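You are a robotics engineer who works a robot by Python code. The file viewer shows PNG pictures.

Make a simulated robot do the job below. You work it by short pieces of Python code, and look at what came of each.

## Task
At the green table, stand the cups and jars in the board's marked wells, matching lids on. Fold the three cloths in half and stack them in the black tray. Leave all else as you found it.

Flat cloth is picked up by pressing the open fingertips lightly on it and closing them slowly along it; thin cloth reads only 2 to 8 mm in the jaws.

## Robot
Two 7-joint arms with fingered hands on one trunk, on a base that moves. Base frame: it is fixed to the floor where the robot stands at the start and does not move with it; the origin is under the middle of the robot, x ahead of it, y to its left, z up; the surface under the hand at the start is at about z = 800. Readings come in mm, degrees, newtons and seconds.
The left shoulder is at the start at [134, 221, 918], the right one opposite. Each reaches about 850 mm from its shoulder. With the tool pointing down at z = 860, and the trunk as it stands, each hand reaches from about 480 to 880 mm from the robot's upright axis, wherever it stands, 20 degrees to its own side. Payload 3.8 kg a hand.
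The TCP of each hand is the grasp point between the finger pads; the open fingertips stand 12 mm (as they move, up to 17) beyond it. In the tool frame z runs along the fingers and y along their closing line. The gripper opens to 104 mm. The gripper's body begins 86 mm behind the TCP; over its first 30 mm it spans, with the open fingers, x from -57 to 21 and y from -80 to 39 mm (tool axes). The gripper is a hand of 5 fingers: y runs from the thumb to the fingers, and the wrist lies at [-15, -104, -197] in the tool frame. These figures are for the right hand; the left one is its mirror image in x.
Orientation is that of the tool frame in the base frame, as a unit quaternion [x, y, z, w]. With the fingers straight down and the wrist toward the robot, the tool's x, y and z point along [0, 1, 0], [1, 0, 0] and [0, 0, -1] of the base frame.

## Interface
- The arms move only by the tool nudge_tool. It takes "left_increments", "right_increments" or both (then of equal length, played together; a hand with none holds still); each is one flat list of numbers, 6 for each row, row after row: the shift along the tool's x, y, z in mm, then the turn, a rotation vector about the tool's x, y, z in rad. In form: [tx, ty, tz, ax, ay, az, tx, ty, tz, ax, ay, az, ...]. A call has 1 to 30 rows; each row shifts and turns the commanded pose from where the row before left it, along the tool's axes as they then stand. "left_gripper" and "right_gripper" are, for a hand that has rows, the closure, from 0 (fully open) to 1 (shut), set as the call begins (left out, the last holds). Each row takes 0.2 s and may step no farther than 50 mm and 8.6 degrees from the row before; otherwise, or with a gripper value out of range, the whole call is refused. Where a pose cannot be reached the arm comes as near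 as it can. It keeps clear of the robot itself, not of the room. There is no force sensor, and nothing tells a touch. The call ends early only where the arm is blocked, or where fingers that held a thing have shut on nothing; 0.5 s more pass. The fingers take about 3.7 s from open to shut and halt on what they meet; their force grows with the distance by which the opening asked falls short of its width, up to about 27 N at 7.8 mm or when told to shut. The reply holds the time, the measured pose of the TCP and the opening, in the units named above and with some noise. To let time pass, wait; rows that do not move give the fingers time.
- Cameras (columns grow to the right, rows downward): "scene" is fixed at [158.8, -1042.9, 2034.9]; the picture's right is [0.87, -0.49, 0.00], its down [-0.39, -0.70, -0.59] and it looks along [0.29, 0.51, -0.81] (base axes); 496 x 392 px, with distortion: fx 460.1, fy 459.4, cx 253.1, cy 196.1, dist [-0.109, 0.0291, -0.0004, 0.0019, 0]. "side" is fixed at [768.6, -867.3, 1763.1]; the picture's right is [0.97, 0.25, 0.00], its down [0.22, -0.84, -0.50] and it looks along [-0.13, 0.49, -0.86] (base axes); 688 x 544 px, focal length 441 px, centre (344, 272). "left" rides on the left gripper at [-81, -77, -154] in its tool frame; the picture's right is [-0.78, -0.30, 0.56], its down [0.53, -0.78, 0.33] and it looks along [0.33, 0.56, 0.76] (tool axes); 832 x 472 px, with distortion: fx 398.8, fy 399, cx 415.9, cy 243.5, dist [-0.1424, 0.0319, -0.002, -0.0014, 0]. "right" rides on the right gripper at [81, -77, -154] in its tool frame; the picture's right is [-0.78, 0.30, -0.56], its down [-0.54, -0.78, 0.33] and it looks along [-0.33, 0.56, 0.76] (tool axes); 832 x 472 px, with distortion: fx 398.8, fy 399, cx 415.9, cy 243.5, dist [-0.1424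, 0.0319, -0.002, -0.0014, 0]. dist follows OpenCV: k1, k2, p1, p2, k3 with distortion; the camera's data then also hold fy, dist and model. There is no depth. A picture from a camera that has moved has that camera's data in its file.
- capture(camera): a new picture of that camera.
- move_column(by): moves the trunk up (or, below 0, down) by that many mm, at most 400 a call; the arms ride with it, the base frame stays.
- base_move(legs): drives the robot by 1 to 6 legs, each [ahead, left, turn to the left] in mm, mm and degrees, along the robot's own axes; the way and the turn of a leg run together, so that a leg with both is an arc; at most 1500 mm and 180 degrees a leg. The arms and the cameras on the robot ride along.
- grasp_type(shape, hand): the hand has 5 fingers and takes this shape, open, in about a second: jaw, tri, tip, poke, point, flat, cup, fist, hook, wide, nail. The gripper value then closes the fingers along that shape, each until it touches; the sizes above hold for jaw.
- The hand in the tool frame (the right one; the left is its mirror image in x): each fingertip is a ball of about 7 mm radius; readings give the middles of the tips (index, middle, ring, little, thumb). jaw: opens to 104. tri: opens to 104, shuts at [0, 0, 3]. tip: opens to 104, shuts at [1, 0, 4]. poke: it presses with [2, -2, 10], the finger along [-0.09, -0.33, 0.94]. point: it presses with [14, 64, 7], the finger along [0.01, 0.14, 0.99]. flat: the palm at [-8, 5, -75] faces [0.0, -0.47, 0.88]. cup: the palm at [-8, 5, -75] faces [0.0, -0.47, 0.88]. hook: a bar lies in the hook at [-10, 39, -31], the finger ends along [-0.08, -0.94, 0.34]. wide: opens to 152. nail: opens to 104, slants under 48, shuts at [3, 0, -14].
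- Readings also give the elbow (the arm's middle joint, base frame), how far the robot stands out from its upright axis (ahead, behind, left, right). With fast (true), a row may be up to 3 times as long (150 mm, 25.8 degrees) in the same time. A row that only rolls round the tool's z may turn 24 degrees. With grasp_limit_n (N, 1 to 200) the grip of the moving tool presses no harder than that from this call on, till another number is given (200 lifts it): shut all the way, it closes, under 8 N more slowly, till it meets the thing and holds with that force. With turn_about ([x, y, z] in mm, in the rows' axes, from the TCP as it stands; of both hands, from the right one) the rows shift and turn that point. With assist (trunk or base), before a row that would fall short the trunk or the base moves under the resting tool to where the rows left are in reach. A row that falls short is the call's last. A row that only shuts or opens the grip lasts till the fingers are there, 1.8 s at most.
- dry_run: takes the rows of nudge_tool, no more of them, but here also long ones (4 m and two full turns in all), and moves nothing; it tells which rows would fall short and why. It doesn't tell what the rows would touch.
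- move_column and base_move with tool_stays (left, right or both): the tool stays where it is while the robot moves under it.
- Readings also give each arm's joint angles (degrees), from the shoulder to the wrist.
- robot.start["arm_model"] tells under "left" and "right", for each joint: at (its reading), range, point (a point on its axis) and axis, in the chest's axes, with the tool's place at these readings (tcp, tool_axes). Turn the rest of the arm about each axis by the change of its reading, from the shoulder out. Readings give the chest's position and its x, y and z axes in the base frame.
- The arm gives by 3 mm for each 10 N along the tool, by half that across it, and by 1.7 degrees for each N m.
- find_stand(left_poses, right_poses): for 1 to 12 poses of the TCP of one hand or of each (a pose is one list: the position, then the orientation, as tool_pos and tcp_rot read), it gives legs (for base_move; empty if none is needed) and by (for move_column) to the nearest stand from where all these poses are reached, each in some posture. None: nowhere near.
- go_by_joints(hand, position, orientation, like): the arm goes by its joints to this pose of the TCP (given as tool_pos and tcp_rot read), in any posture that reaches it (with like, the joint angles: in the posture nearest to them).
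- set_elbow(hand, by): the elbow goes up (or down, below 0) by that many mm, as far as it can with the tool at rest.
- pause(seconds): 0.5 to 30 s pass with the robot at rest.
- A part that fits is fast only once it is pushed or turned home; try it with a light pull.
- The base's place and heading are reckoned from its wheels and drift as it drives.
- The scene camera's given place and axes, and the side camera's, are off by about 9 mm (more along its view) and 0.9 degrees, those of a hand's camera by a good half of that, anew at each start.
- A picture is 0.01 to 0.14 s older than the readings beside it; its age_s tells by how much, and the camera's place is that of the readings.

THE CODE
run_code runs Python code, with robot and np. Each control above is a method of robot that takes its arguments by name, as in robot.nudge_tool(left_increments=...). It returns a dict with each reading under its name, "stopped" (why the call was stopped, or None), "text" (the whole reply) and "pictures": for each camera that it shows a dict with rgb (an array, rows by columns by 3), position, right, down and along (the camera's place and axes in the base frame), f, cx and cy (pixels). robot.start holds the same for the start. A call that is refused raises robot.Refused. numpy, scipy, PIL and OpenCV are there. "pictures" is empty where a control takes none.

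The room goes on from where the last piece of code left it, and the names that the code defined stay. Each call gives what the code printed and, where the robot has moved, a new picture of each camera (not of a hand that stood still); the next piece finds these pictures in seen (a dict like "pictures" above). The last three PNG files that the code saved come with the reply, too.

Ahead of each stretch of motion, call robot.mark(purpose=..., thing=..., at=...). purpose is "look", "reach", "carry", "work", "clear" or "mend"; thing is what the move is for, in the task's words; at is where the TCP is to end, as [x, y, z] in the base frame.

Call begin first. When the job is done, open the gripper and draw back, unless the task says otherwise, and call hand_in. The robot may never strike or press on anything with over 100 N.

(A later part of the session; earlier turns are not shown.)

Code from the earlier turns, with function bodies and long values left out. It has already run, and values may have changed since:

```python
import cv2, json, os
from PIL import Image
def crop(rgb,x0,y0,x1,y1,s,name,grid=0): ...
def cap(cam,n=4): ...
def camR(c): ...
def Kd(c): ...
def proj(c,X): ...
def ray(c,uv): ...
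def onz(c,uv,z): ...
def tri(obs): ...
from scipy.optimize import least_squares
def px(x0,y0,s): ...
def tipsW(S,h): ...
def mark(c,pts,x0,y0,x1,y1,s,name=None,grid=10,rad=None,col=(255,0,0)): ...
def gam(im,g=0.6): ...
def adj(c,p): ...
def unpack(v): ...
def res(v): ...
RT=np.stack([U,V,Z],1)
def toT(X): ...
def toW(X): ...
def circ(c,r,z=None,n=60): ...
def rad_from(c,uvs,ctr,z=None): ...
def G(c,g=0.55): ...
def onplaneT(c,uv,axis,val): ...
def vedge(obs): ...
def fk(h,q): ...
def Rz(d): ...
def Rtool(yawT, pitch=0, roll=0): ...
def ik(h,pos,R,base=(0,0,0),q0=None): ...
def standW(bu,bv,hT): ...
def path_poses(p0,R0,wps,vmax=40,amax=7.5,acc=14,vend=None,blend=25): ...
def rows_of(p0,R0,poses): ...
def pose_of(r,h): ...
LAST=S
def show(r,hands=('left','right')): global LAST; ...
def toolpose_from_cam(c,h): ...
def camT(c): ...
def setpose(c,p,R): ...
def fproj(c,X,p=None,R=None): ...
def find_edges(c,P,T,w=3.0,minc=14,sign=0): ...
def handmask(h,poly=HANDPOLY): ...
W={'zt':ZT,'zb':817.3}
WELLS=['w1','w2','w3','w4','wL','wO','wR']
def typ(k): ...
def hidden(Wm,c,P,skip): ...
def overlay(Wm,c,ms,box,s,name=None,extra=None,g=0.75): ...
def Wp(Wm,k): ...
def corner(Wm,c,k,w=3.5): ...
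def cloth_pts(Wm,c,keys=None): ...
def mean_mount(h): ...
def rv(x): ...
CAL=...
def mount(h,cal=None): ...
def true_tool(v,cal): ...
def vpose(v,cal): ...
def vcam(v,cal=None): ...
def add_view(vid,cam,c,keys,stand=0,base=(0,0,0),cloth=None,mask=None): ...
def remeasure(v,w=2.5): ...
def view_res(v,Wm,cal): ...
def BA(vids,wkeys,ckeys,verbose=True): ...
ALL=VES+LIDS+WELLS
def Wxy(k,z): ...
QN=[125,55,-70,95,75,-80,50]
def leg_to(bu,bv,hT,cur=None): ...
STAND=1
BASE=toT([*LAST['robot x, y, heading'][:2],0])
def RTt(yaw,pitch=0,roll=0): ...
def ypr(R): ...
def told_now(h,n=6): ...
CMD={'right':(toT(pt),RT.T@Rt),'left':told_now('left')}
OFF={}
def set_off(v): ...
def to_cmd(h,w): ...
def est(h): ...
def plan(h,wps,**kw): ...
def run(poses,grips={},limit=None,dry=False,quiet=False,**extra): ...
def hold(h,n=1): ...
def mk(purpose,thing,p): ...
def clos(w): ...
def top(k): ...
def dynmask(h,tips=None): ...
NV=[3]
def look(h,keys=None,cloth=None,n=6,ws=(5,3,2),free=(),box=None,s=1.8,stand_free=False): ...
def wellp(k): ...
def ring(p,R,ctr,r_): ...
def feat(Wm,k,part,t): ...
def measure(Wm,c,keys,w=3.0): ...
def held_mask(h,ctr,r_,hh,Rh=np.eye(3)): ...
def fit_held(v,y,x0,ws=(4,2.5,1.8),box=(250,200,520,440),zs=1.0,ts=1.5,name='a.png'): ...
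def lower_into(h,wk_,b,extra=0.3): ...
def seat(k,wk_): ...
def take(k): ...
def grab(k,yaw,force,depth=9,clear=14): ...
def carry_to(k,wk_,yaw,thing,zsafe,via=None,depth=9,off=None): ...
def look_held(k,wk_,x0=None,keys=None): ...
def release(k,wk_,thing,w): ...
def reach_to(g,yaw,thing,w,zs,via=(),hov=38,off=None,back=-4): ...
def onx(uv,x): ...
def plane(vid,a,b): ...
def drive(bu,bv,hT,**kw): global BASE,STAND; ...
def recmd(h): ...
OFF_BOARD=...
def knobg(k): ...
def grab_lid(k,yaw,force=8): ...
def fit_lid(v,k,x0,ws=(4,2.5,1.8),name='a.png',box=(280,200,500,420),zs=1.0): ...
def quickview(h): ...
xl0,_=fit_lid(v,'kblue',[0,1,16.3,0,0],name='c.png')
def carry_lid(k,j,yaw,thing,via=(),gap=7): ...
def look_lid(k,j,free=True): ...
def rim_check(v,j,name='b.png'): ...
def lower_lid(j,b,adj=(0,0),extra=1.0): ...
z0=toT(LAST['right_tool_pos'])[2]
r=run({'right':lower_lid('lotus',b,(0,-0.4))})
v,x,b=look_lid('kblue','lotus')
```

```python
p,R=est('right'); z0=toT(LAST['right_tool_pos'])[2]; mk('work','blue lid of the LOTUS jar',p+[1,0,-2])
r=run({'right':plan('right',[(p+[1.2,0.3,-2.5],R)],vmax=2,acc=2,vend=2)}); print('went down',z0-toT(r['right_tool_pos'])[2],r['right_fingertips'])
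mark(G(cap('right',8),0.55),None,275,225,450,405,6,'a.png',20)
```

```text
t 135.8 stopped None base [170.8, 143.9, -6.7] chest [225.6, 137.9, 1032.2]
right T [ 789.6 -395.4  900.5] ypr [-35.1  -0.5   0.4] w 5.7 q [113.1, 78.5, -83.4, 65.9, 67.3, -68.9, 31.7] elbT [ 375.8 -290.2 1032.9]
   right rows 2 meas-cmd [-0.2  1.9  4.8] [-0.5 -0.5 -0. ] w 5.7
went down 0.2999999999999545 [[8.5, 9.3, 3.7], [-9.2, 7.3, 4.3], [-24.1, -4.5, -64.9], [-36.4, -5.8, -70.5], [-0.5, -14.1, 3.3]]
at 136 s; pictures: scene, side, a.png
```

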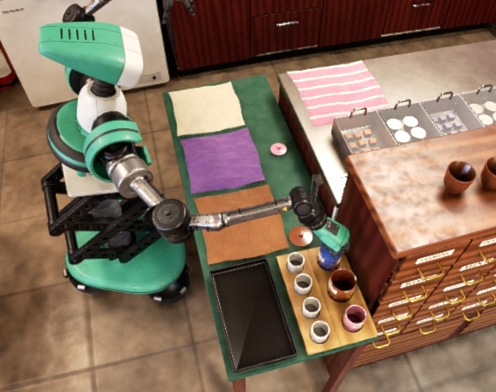

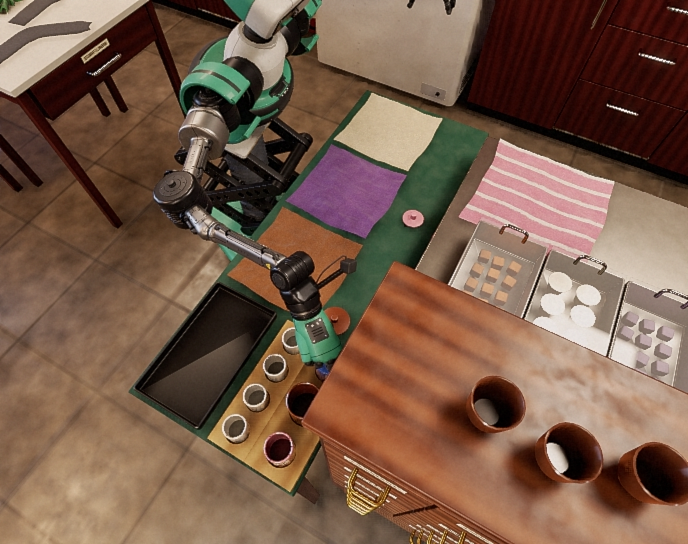

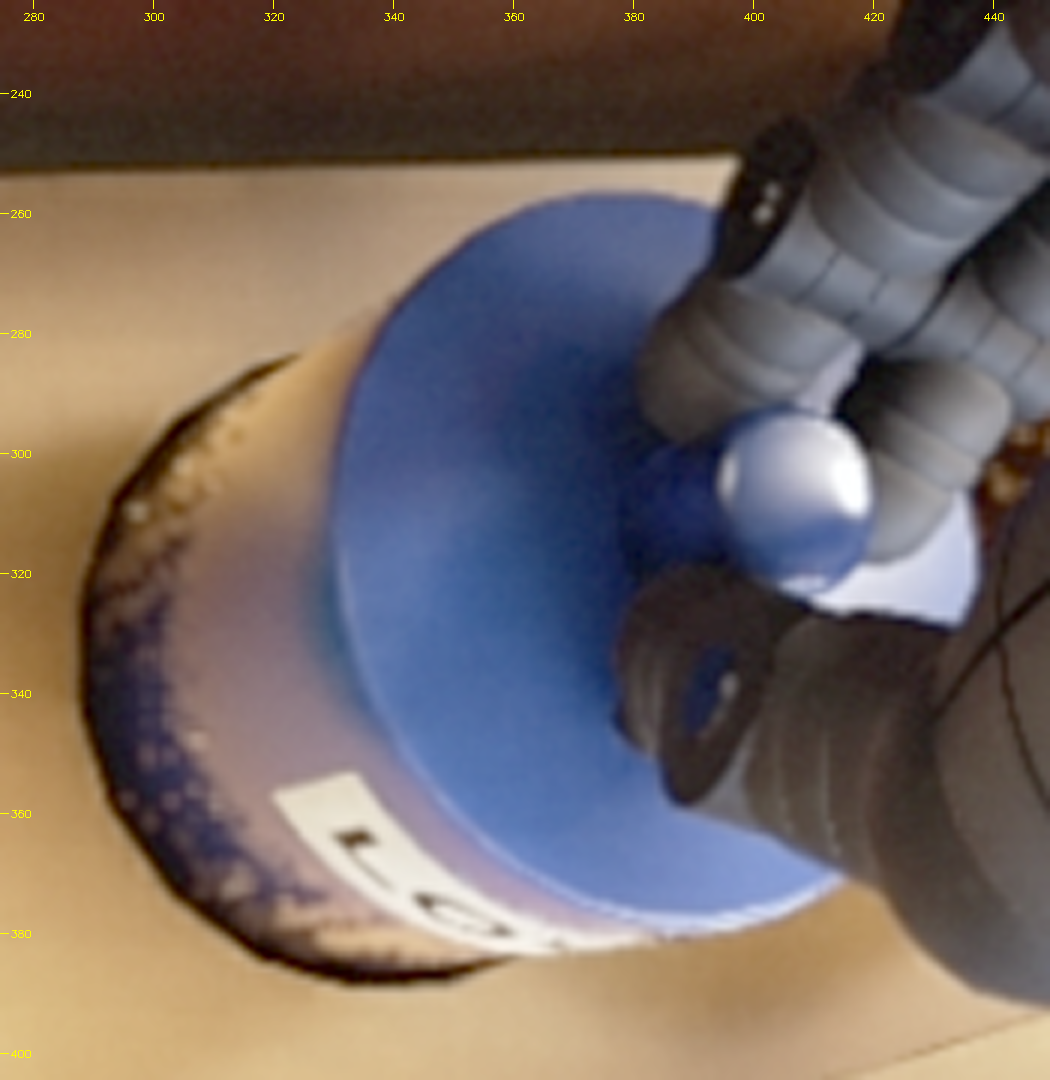

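```python
def lid_seated(k,j):
    W[k+'.u'],W[k+'.v']=W[j+'.u'],W[j+'.v']; W[k+'.dz']=top(j)[2]+2.8-W[k+'.z']
lid_seated('kblue','lotus')
CHP=np.array([56.3,0,1032.2])
for bu,bv_ in [(25,-345),(45,-345)]:
    st=standW(bu,bv_,0); print('stand',bu,bv_)
    for n,h,p,R in [('rose','right',[791,-596,893],Rtool(-12)),('rose hi','right',[785,-590,935],Rtool(-12)),('ool','right',[791,-498,915],Rtool(-5)),('orlid','right',[739,-293,826],Rtool(15)),
        ('pickR','right',[568,-297,812],Rtool(0,0,5)),('pickL','left',[568,-89,812],Rtool(0,0,-5)),('liftR','right',[568,-297,960],Rtool(0,0,5)),('liftL','left',[568,-89,960],Rtool(0,0,-5)),
        ('trayR','right',[595,-601,950],Rtool(0,0,5)),('trayL','left',[595,-393,950],Rtool(0,0,-5)),('endR','right',[480,-601,822],Rtool(0,20,5)),('endL','left',[480,-393,822],Rtool(0,20,-5))]:
        e,q,el=ik(h,toW(p),R,st,QN); print(n,round(e,1),q,toT(el))
print(RT.T@Rtool(0,0,5))
```

```text
stand 25 -345
rose 0.0 [110.9  32.8 -83.3  57.9  65.1 -69.5  39.5] [ 379.7 -699.8 1040.3]
rose hi 0.0 [114.7  32.  -82.3  57.7  66.4 -73.7  38.6] [ 379.5 -696.2 1058.1]
ool 0.0 [113.1  22.8 -83.   55.1  66.3 -71.2  39.2] [ 397.9 -652.3 1052.3]
orlid 0.0 [105.7   6.6 -86.6  57.7  63.5 -62.6  41.4] [ 412.6 -570.6 1014.1]
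pickR 0.0 [104.2  22.8 -89.1 106.7  50.6 -82.8  87.8] [ 399.4 -652.1 1005.6]
pickL 0.0 [103.   77.4 -87.8 122.6  62.5 -60.7  53.9] [ 211.4  154.7 1014.8]
liftR 0.0 [120.6  21.1 -81.7 101.4  69.  -89.8  81. ] [ 393.5 -644.1 1089.7]
liftL 0.0 [116.   73.  -76.1 117.   79.6 -79.1  46.5] [ 229.7  146.9 1044.8]
trayR 0.0 [114.5  69.5 -77.1 111.8  77.7 -77.1  45. ] [ 246.6 -829.5 1043.3]
trayL 0.0 [118.9  20.  -82.4  96.5  67.2 -87.2  77.6] [ 396.9  -51.7 1081.7]
endR 40.7 [ 132.5  101.8 -123.3  141.    47.4  -44.9   53.3] [  93.7 -857.   990.6]
endL 0.0 [ 101.1   21.7  -95.7  131.2   24.5 -101.5  105.8] [399.3 -43.  987.2]
stand 45 -345
rose 0.0 [110.9  37.5 -83.6  66.4  64.5 -71.1  43.3] [ 388.1 -720.4 1039.3]
rose hi 0.0 [114.6  36.6 -82.4  66.1  66.  -75.4  42.3] [ 388.5 -716.7 1056.5]
ool 0.0 [113.1  27.3 -83.4  63.9  65.7 -73.   43.4] [ 410.3 -674.  1051.5]
orlid 0.0 [105.9  10.  -87.3  65.5  62.  -64.3  46.1] [ 431.8 -587.9 1014.7]
pickR 0.0 [104.2  23.5 -89.3 110.7  50.2 -84.8  90.5] [ 418.4 -655.3 1005.5]
pickL 0.0 [103.4  80.7 -88.4 126.9  61.9 -60.9  55.1] [ 215.5  159.5 1016.2]
liftR 0.0 [121.2  21.9 -81.4 105.4  69.8 -91.2  83.9] [ 411.6 -648.2 1092.4]
liftL 0.0 [116.7  76.  -75.8 121.1  80.6 -79.7  47.7] [ 235.2  152.5 1043.8]
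trayR 0.0 [115.   72.5 -76.9 116.2  78.5 -77.7  46.4] [ 252.3 -836.  1042.6]
trayL 0.0 [119.4  21.  -82.2 100.7  67.7 -88.8  80.6] [ 415.1  -46.4 1083.7]
endR 54.1 [ 158.3  114.5 -144.   141.    55.2  -52.9   36.1] [  91.3 -839.   923.6]
endL 0.0 [ 101.3   20.4  -96.4  133.8   24.8 -104.8  108.1] [421.2 -49.7 987.6]
[[-0.   1.  -0. ]
 [ 1.   0.   0.1]
 [ 0.1  0.  -1. ]]
at 136 s; pictures: none, as the robot has not moved
```

```python
print(est('right')[0], told_now('right',3)[0]-CMD['right'][0])
def release_lid(thing,pre=2.5,w=30):
    p,R=est('right'); mk('clear',thing,p+[0,0,40])
    q=(CMD['right'][0]+[0,0,pre],CMD['right'][1])
    return run({'right':[q]*4},grips={'right':clos(w)},quiet=True)
OFF['right']=(np.array([1.2,-3.0,-0.4]),OFF['right'][1])
release_lid('blue lid of the LOTUS jar',pre=2.6)
OFF_ROW=(np.array([1.5,0.0,-2.5]),rv([-0.25,0.3,0.25]))
r=reach_to(knobg('kpink')+[-2,0,0],-20,'pink lid of the ROSE jar',None,935,via=[(770,-250,-28)],hov=36)
v=look('right',box=(0,100,620,472),s=2.2)
```

```text
[ 790.6 -400.6  896.1] [-0.6  1.4  4.1]
t 137.1 stopped None base [170.8, 143.9, -6.7] chest [226.0, 137.4, 1032.0]
   right rows 4 meas-cmd [-0.1  0.9  2.1] [-0.3 -0.2 -0.1] w 28.7
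18 rows; [('every row is in reach', '')]
t 141.1 stopped None base [170.8, 143.9, -6.7] chest [226.0, 137.5, 1032.2]
right T [770.7  71.6 865.7] ypr [-20.5  -0.5   0.4] w 29.0 q [111.5, 47.4, -88.3, 103.4, 56.6, -89.4, 83.5] elbT [ 494.8 -188.  1038.1]
   right rows 18 meas-cmd [1.1 2.  1.1] [-0.  -0.3 -0.2] w 29.0
right23 30 med px 0.12 0 | 
[('kpink', 'rim', 30)] [] e [-1.41, 0.33, -1.31, -0.01, 0.07, -0.0]
right true [769.6  71.3 861.5] [-20.1  -0.3   0.3] off [ 0.   1.7 -3.1] [-0.1, -0.07, 0.1]
at 141 s; pictures: scene, right, side, a.png
```

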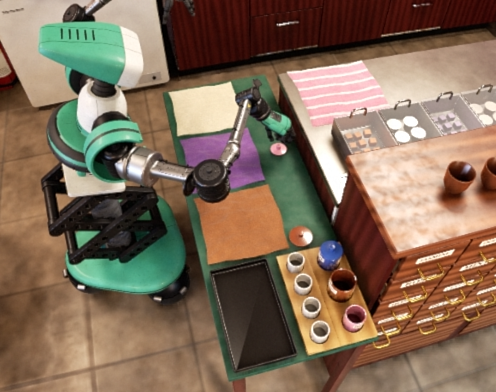

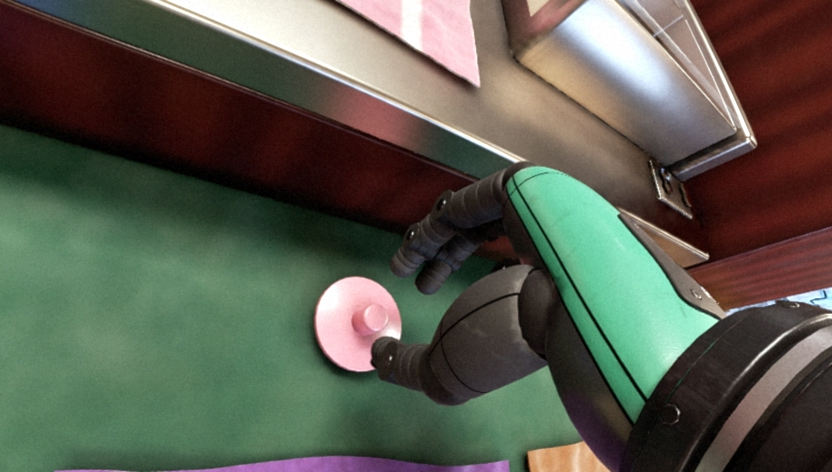

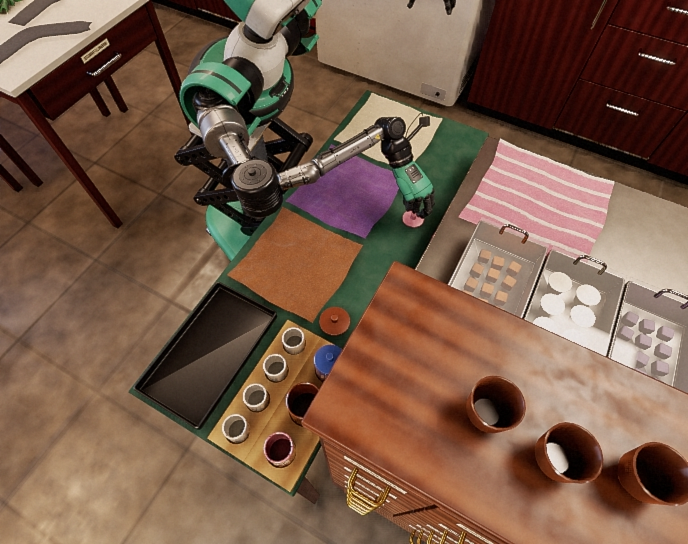

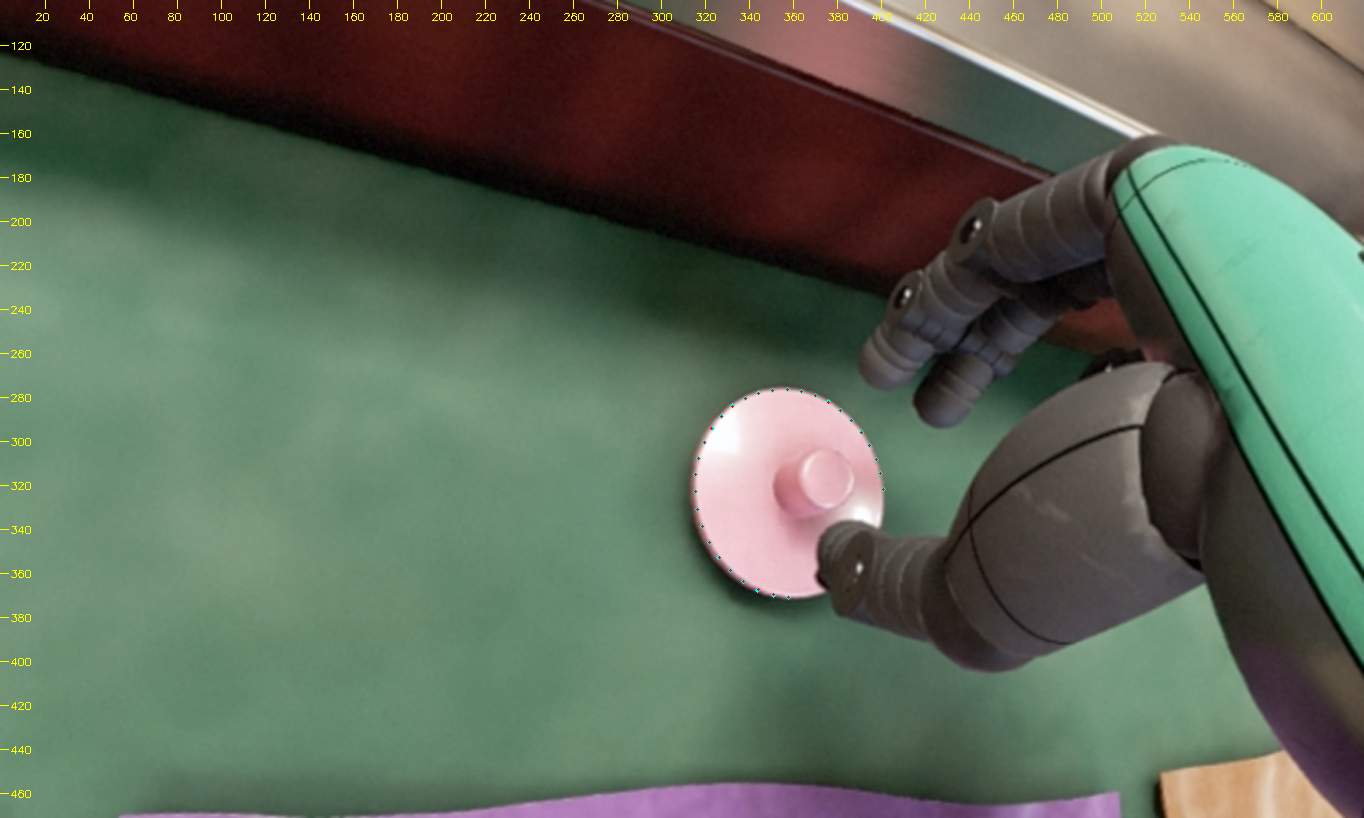

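```python
r=grab_lid('kpink',-20)
if 3<r['right_width']<14:
    v=quickview('right'); xl0,_=fit_lid(v,'kpink',[0,1,16.3,0,0],name='c.png')
    p,R=est('right'); mk('carry','pink lid of the ROSE jar',top('rose')+[0,0,20])
    r=run({'right':plan('right',[(p+[0,0,25],R,10),(np.r_[p[0],p[1]-25,945],R)],vmax=35,acc=9,vend=9)})
    ALL.remove('kpink'); W['kpink.u'],W['kpink.v']=2000.,0.
    r=drive(30,-345,0); print(r['right_fingertips'])
```

```text
t 142.6 stopped None base [170.8, 143.9, -6.7] chest [226.0, 137.4, 1032.2]
   right rows 6 meas-cmd [1.2 1.7 1.5] [-0.2 -0.1 -0.4] w 29.0
t 145.1 stopped None base [170.8, 143.9, -6.7] chest [225.7, 137.7, 1032.3]
right T [773.3  69.9 831. ] ypr [-20.4  -0.3  -0. ] w 6.2 q [108.0, 47.4, -89.6, 103.0, 53.6, -86.8, 84.7] elbT [ 495.8 -187.7 1022.9]
   right rows 1 meas-cmd [1.2 1.7 1.8] [-0.2 -0.3 -0.3] w 6.2
[[9.0, 8.3, 5.0], [-8.9, 7.6, 3.1], [-24.6, -6.2, -64.7], [-36.0, -6.2, -70.2], [-1.3, -14.9, 3.2]]
lid [-0.54, 0.82, 18.06, 0.8, 2.36] [('far', 8), ('near', 37), ('knob', 14)] res 0.24 rim top [772.8  69.1 808. ] plug [772.8  69.3 803. ] lean [-0.1 -2.4]
t 146.9 stopped None base [170.8, 143.9, -6.7] chest [226.6, 137.3, 1031.1]
right T [772.6  44.9 948.7] ypr [-20.4   0.1  -0.1] w 6.6 q [119.4, 48.9, -84.2, 99.9, 63.9, -95.1, 74.8] elbT [ 486.2 -194.6 1067. ]
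   right rows 7 meas-cmd [0.4 1.7 0.6] [-0.2  0.  -0.3] w 6.6
t 150.5 stopped None base [-59.2, -348.4, -14.4] chest [-5.4, -357.2, 1031.1]
left T [ 483.2   54.9 1015. ] ypr [ 6.6 -0.3  0. ] w 103.7 q [99.6, 95.8, -47.0, 118.7, 88.9, -88.2, 30.1] elbT [ 118.3  165.8 1040.2]
right T [ 646.5 -571.3  948.5] ypr [-28.4   0.   -0.1] w 6.4 q [119.4, 48.9, -84.2, 99.8, 63.8, -95.1, 74.8] elbT [ 330.2 -769.7 1066. ]
right meas-cmd [-1.8  4.6  0.4] [-0.2  0.  -0.6]
left meas-cmd [-0.6  4.2 -0.9] [-0.  -0.1 -0.2]
base T [  29.9 -352.1    0. ] 0.10000000000000142
[[9.0, 8.3, 5.0], [-8.8, 8.2, 3.6], [-25.1, -4.4, -66.3], [-37.2, -5.2, -70.2], [-1.3, -14.9, 3.2]]
at 151 s; pictures: scene, right, left, side, c.png
```

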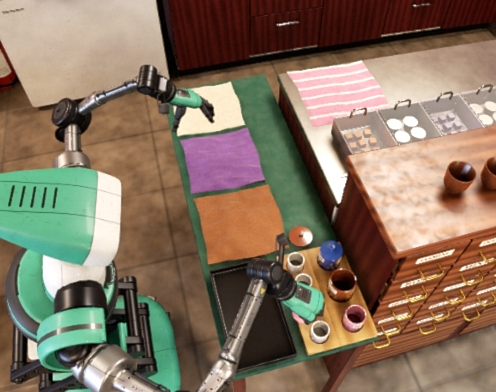

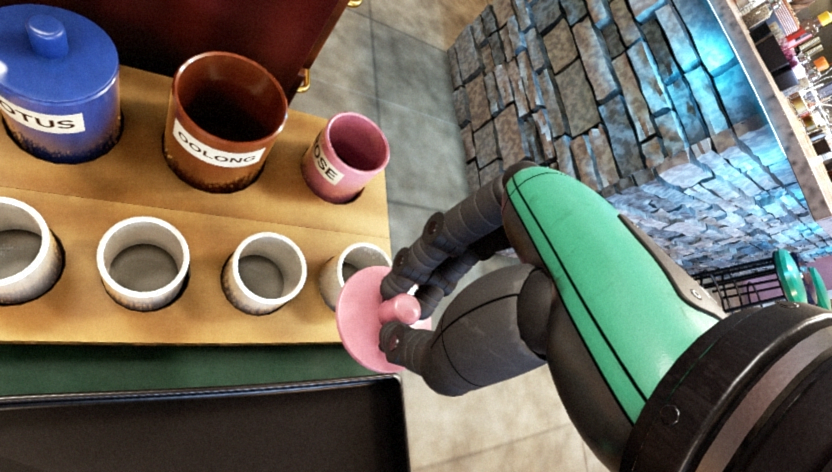

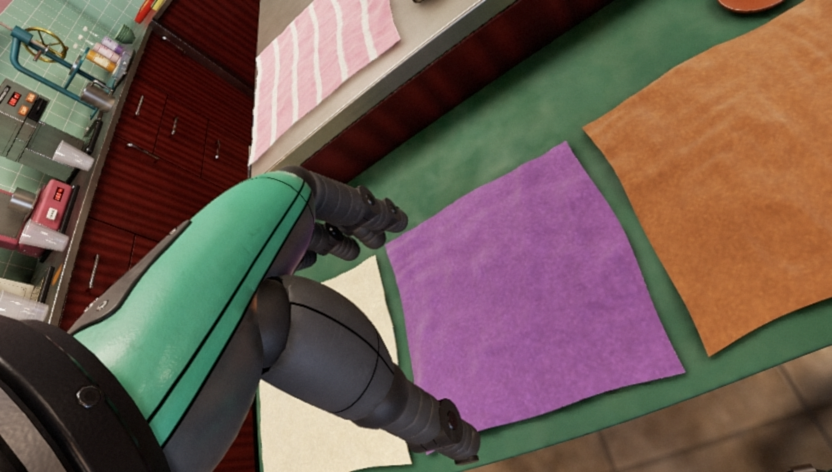

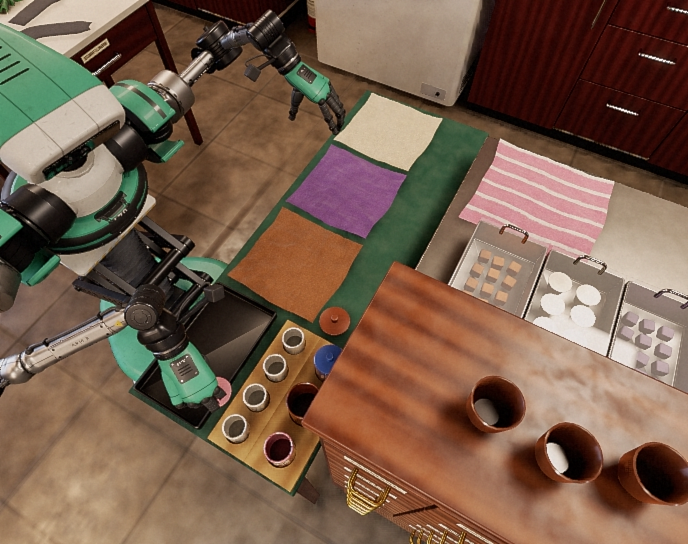

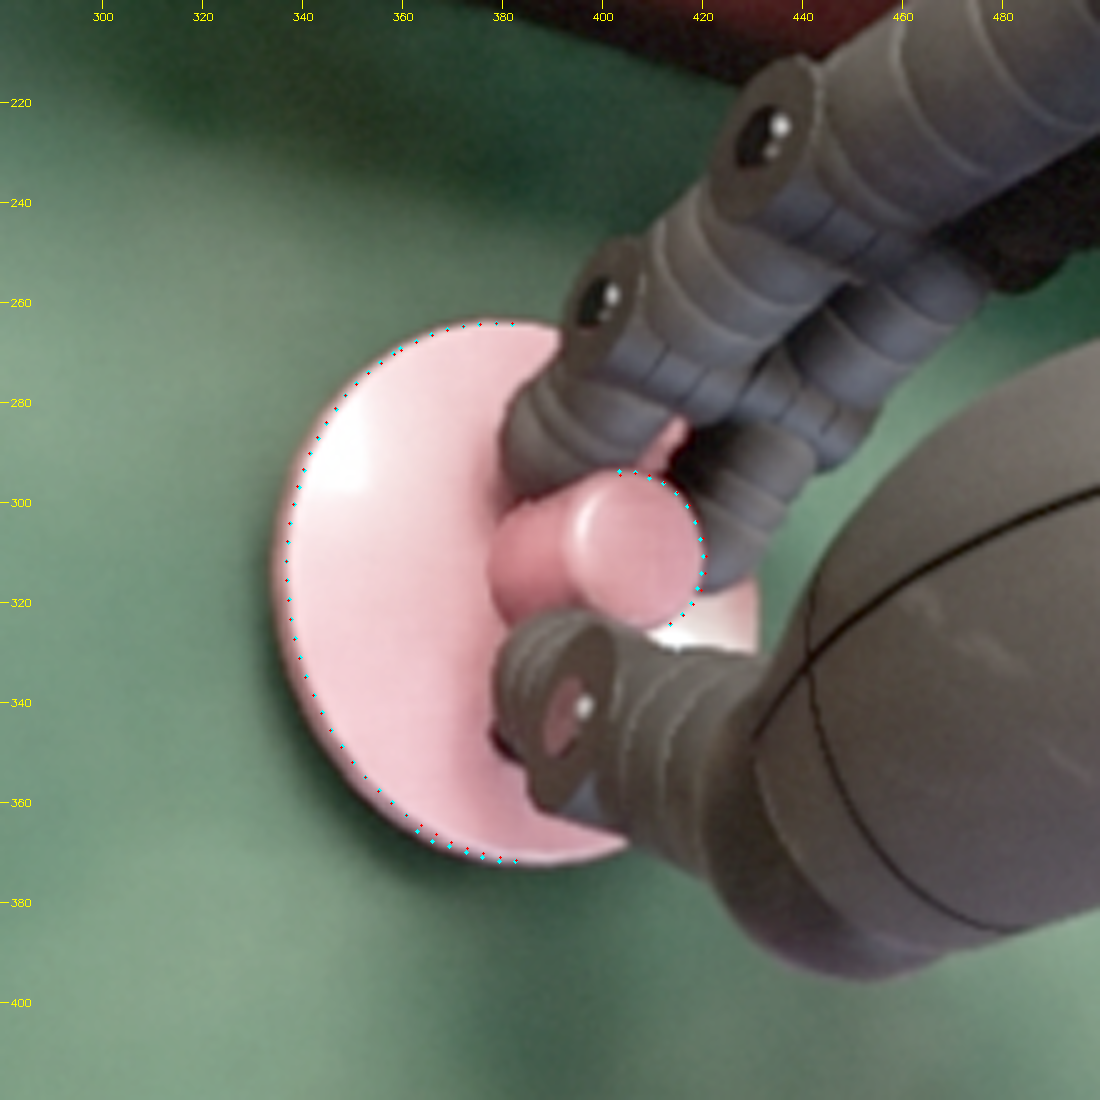

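```python
recmd('right'); recmd('left')
h='right'; vid=h+str(NV[0]); NV[0]+=1
W['rose.u'],W['rose.v'],W['rose.dz']=791.,-596.5,8.0
v=add_view(vid,h,cap(h,8),['bd','oolong','rose','cup1','cup2','cup3','cup4']+WELLS,STAND,BASE,cloth=[],mask=dynmask(h)|held_mask(h,xl0[:3],30,4)); CAL['e.'+vid][2]=-0.5
for w_ in (9,6,3): remeasure(v,w_); BA([vid],[],['e.'+vid,'s.%d'%STAND],verbose=False)
fr=[k+a for k in ['oolong','rose','cup1','cup2','cup3','cup4'] for a in('.u','.v')]
for w_ in (2.5,1.8): remeasure(v,w_); BA([vid],fr,['e.'+vid,'s.%d'%STAND])
print({k:round(float(W[k]),1) for k in fr},CAL['s.%d'%STAND],CAL['e.'+vid]); set_off(v); V24=v
overlay(W,vcam(v),v['ms'],(0,0,470,472),3,'a.png',g=0.7)
vl=look('left',keys=['korange'],ws=(9,5,3))
```

```text
right25 389 med px 0.13 0 | 
right25 402 med px 0.13 0 | 
{'oolong.u': 790.8, 'oolong.v': -497.8, 'rose.u': 792.1, 'rose.v': -595.6, 'cup1.u': 690.7, 'cup1.v': -389.4, 'cup2.u': 690.0, 'cup2.v': -460.6, 'cup3.u': 689.9, 'cup3.v': -534.0, 'cup4.u': 690.8, 'cup4.v': -605.1} [-0.2 -2.2 -0. ] [-0.  -0.  -0.7  0.1  0.2  0. ]
right true [ 645.7 -574.5  945. ] [-28.1   0.4  -0.3] off [-0.2 -2.5 -2.5] [-0.12, 0.4, 0.27]
left26 13 med px 0.11 2 | 
[('korange', 'rim', 9)] ['puNR', 'orFL'] e [0.74, 1.81, 0.19, 0.25, -0.1, -0.02]
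left true [ 485.    53.8 1019.4] [ 6.3 -0.4  0.2] off [ 1.3 -0.7  4.2] [0.25, -0.09, -0.31]
at 151 s; pictures: a.png
```

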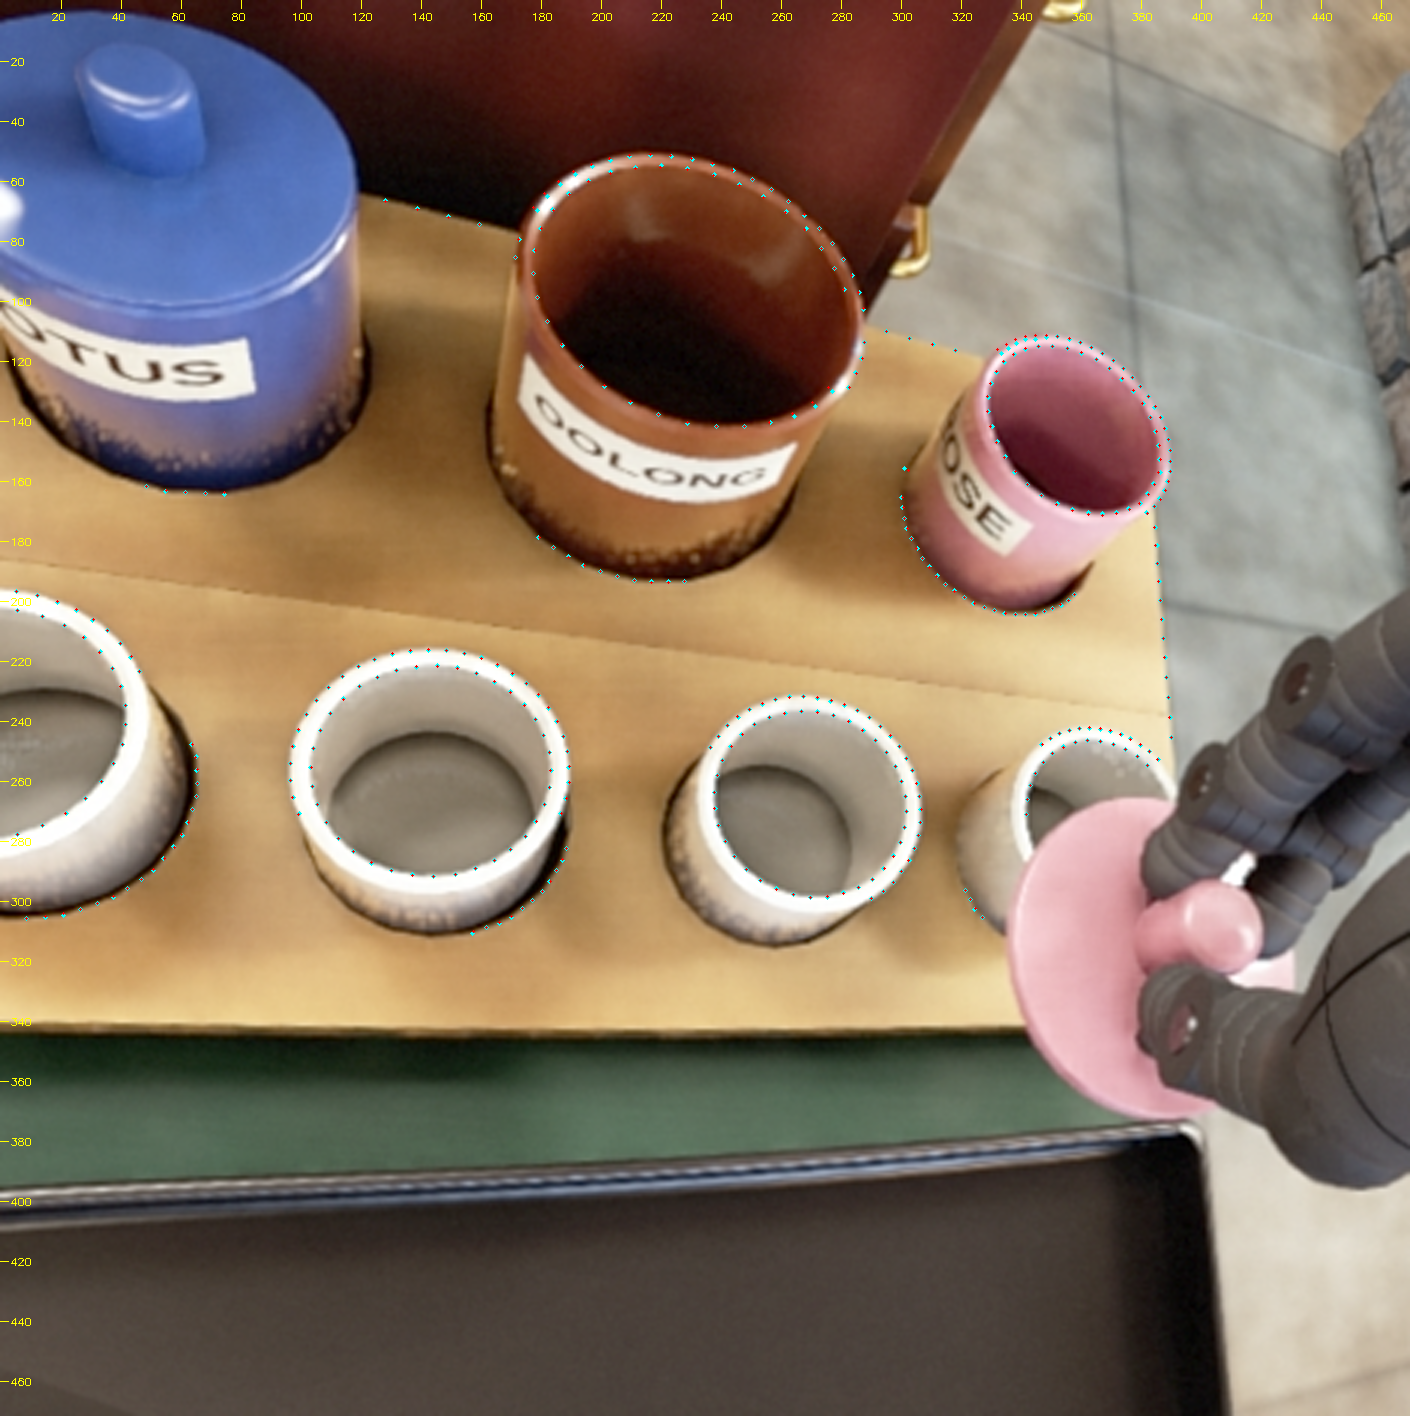

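```python
Rw=RTt(-15); hov=top('rose')+[0,0,24.5+7]-Rw@[xl0[0],xl0[1],0]
pr=plan('right',[(hov+[-6,0,30],Rw,22),(hov,Rw)],vmax=35,acc=9,vend=5)
d=run({'right':pr},dry=True)
if 'every row is in reach' in d:
    r=run({'right':pr}); print(r['right_fingertips'])
    ALL[:]=[k for k in ALL if k!='lotus']
    v,x,b=look_lid('kpink','rose'); rim_check(v,'rose','c.png')
```

```text
10 rows; [('every row is in reach', '')]
t 153.7 stopped None base [-59.3, -348.7, -14.4] chest [-5.7, -358.2, 1030.4]
right T [ 791.7 -592.7  904. ] ypr [-15.4  -0.5   0.4] w 6.4 q [112.8, 32.1, -84.2, 59.0, 64.2, -71.7, 44.4] elbT [ 382.7 -700.7 1045.9]
   right rows 10 meas-cmd [ 0.1 -0.4  1.4] [ 0.1 -0.2 -0.1] w 6.4
[[9.0, 8.3, 5.0], [-8.8, 8.2, 3.6], [-25.1, -4.4, -66.3], [-37.2, -5.2, -70.2], [-1.3, -14.9, 3.2]]
right27 118 med px 0.27 0 | 
[('oolong', 'top', 21), ('oolong', 'in', 17), ('rose', 'in', 6), ('cup2', 'in', 5), ('w2', 'top', 11), ('w3', 'top', 13), ('wR', 'top', 19), ('bd', 'F', 17), ('bd', 'R', 9)]
right true [ 792.6 -598.   900.7] [-15.2   0.    0.2] off [ 0.9 -5.7 -1.8] [0.11, 0.37, 0.1]
lid [0.46, -0.76, 16.46, 3.16, 0.76] [('far', 8), ('near', 34), ('knob', 14)] res 0.23 rim top [ 792.  -597.3  884.3] plug [ 791.7 -597.2  879.3] lean [ 2.8 -1.8]
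jar top - plug [  0.4   1.6 -10.8]
at 154 s; pictures: scene, right, side, b.png, a.png, c.png
```

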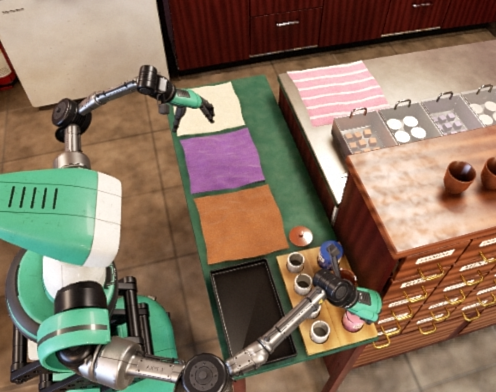

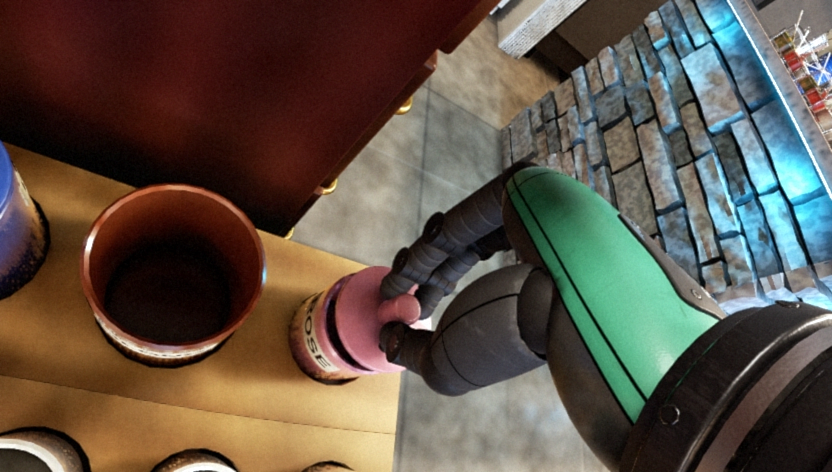

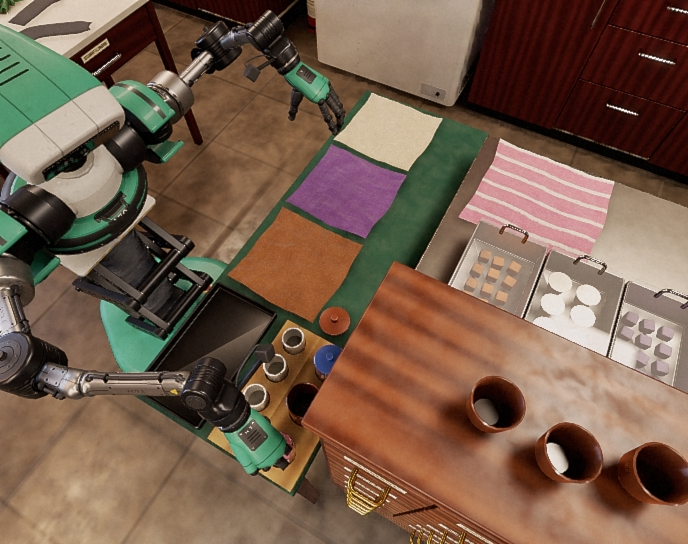

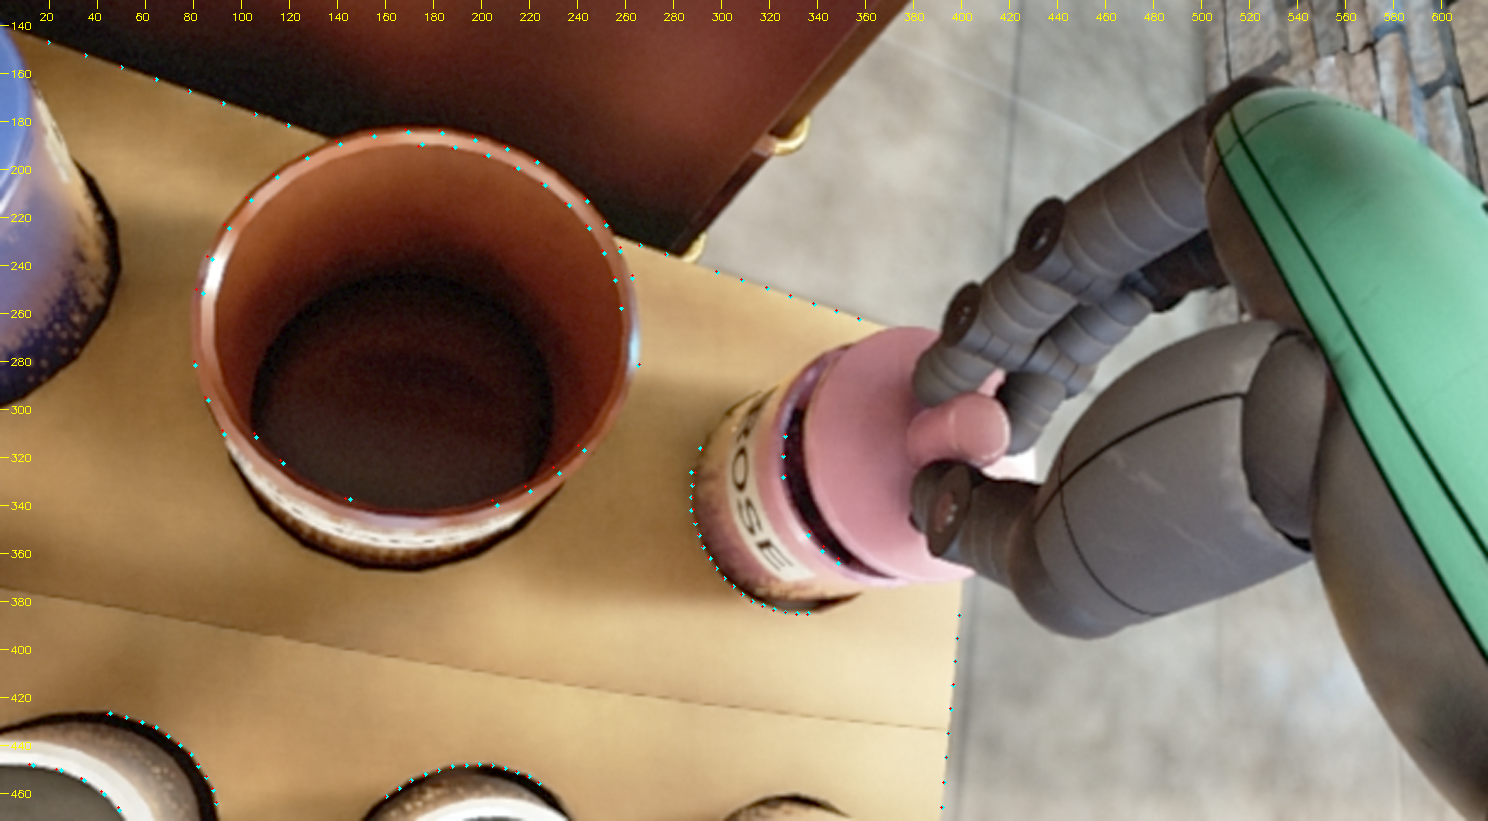

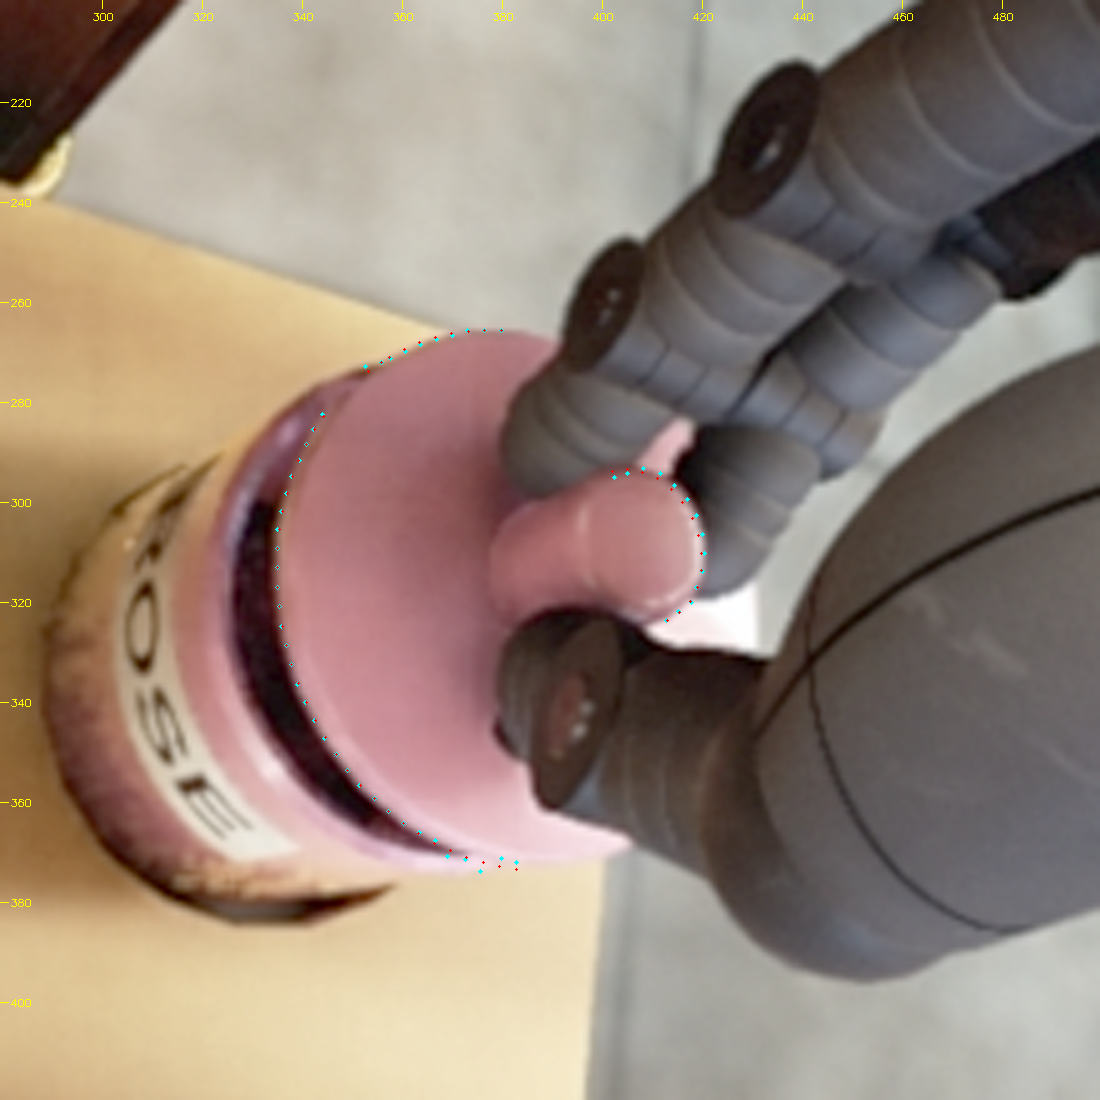

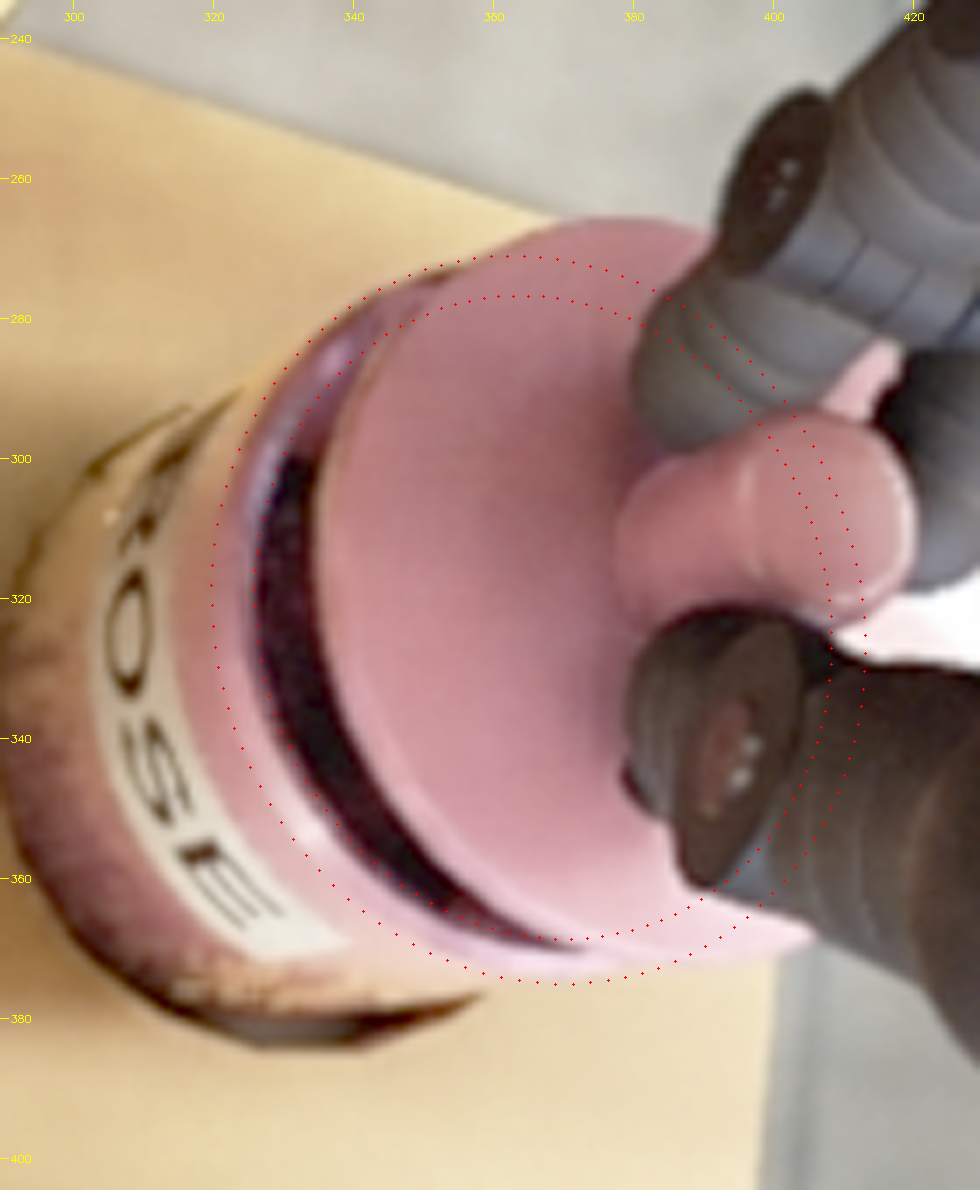

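```python
z0=toT(LAST['right_tool_pos'])[2]
r=run({'right':lower_lid('rose',b,(-0.9,0.3),extra=1.8)}); print('went down',z0-toT(r['right_tool_pos'])[2],r['right_fingertips'])
mark(G(cap('right',8),0.55),None,275,225,450,405,6,'a.png',20)
```

```text
t 154.9 stopped None base [-59.3, -348.7, -14.4] chest [-5.9, -358.0, 1030.5]
right T [ 791.7 -590.2  891.2] ypr [-15.3  -0.6   0.4] w 6.4 q [111.5, 32.3, -84.3, 59.8, 63.3, -70.7, 45.5] elbT [ 382.7 -701.5 1039.9]
   right rows 5 meas-cmd [0.5 0.2 3.4] [ 0.1 -0.3 -0.1] w 6.4
went down 12.799999999999955 [[9.0, 8.3, 5.0], [-8.8, 8.2, 3.6], [-25.1, -4.4, -66.3], [-37.2, -5.2, -70.2], [-1.3, -14.9, 3.2]]
at 155 s; pictures: scene, right, side, a.png
```

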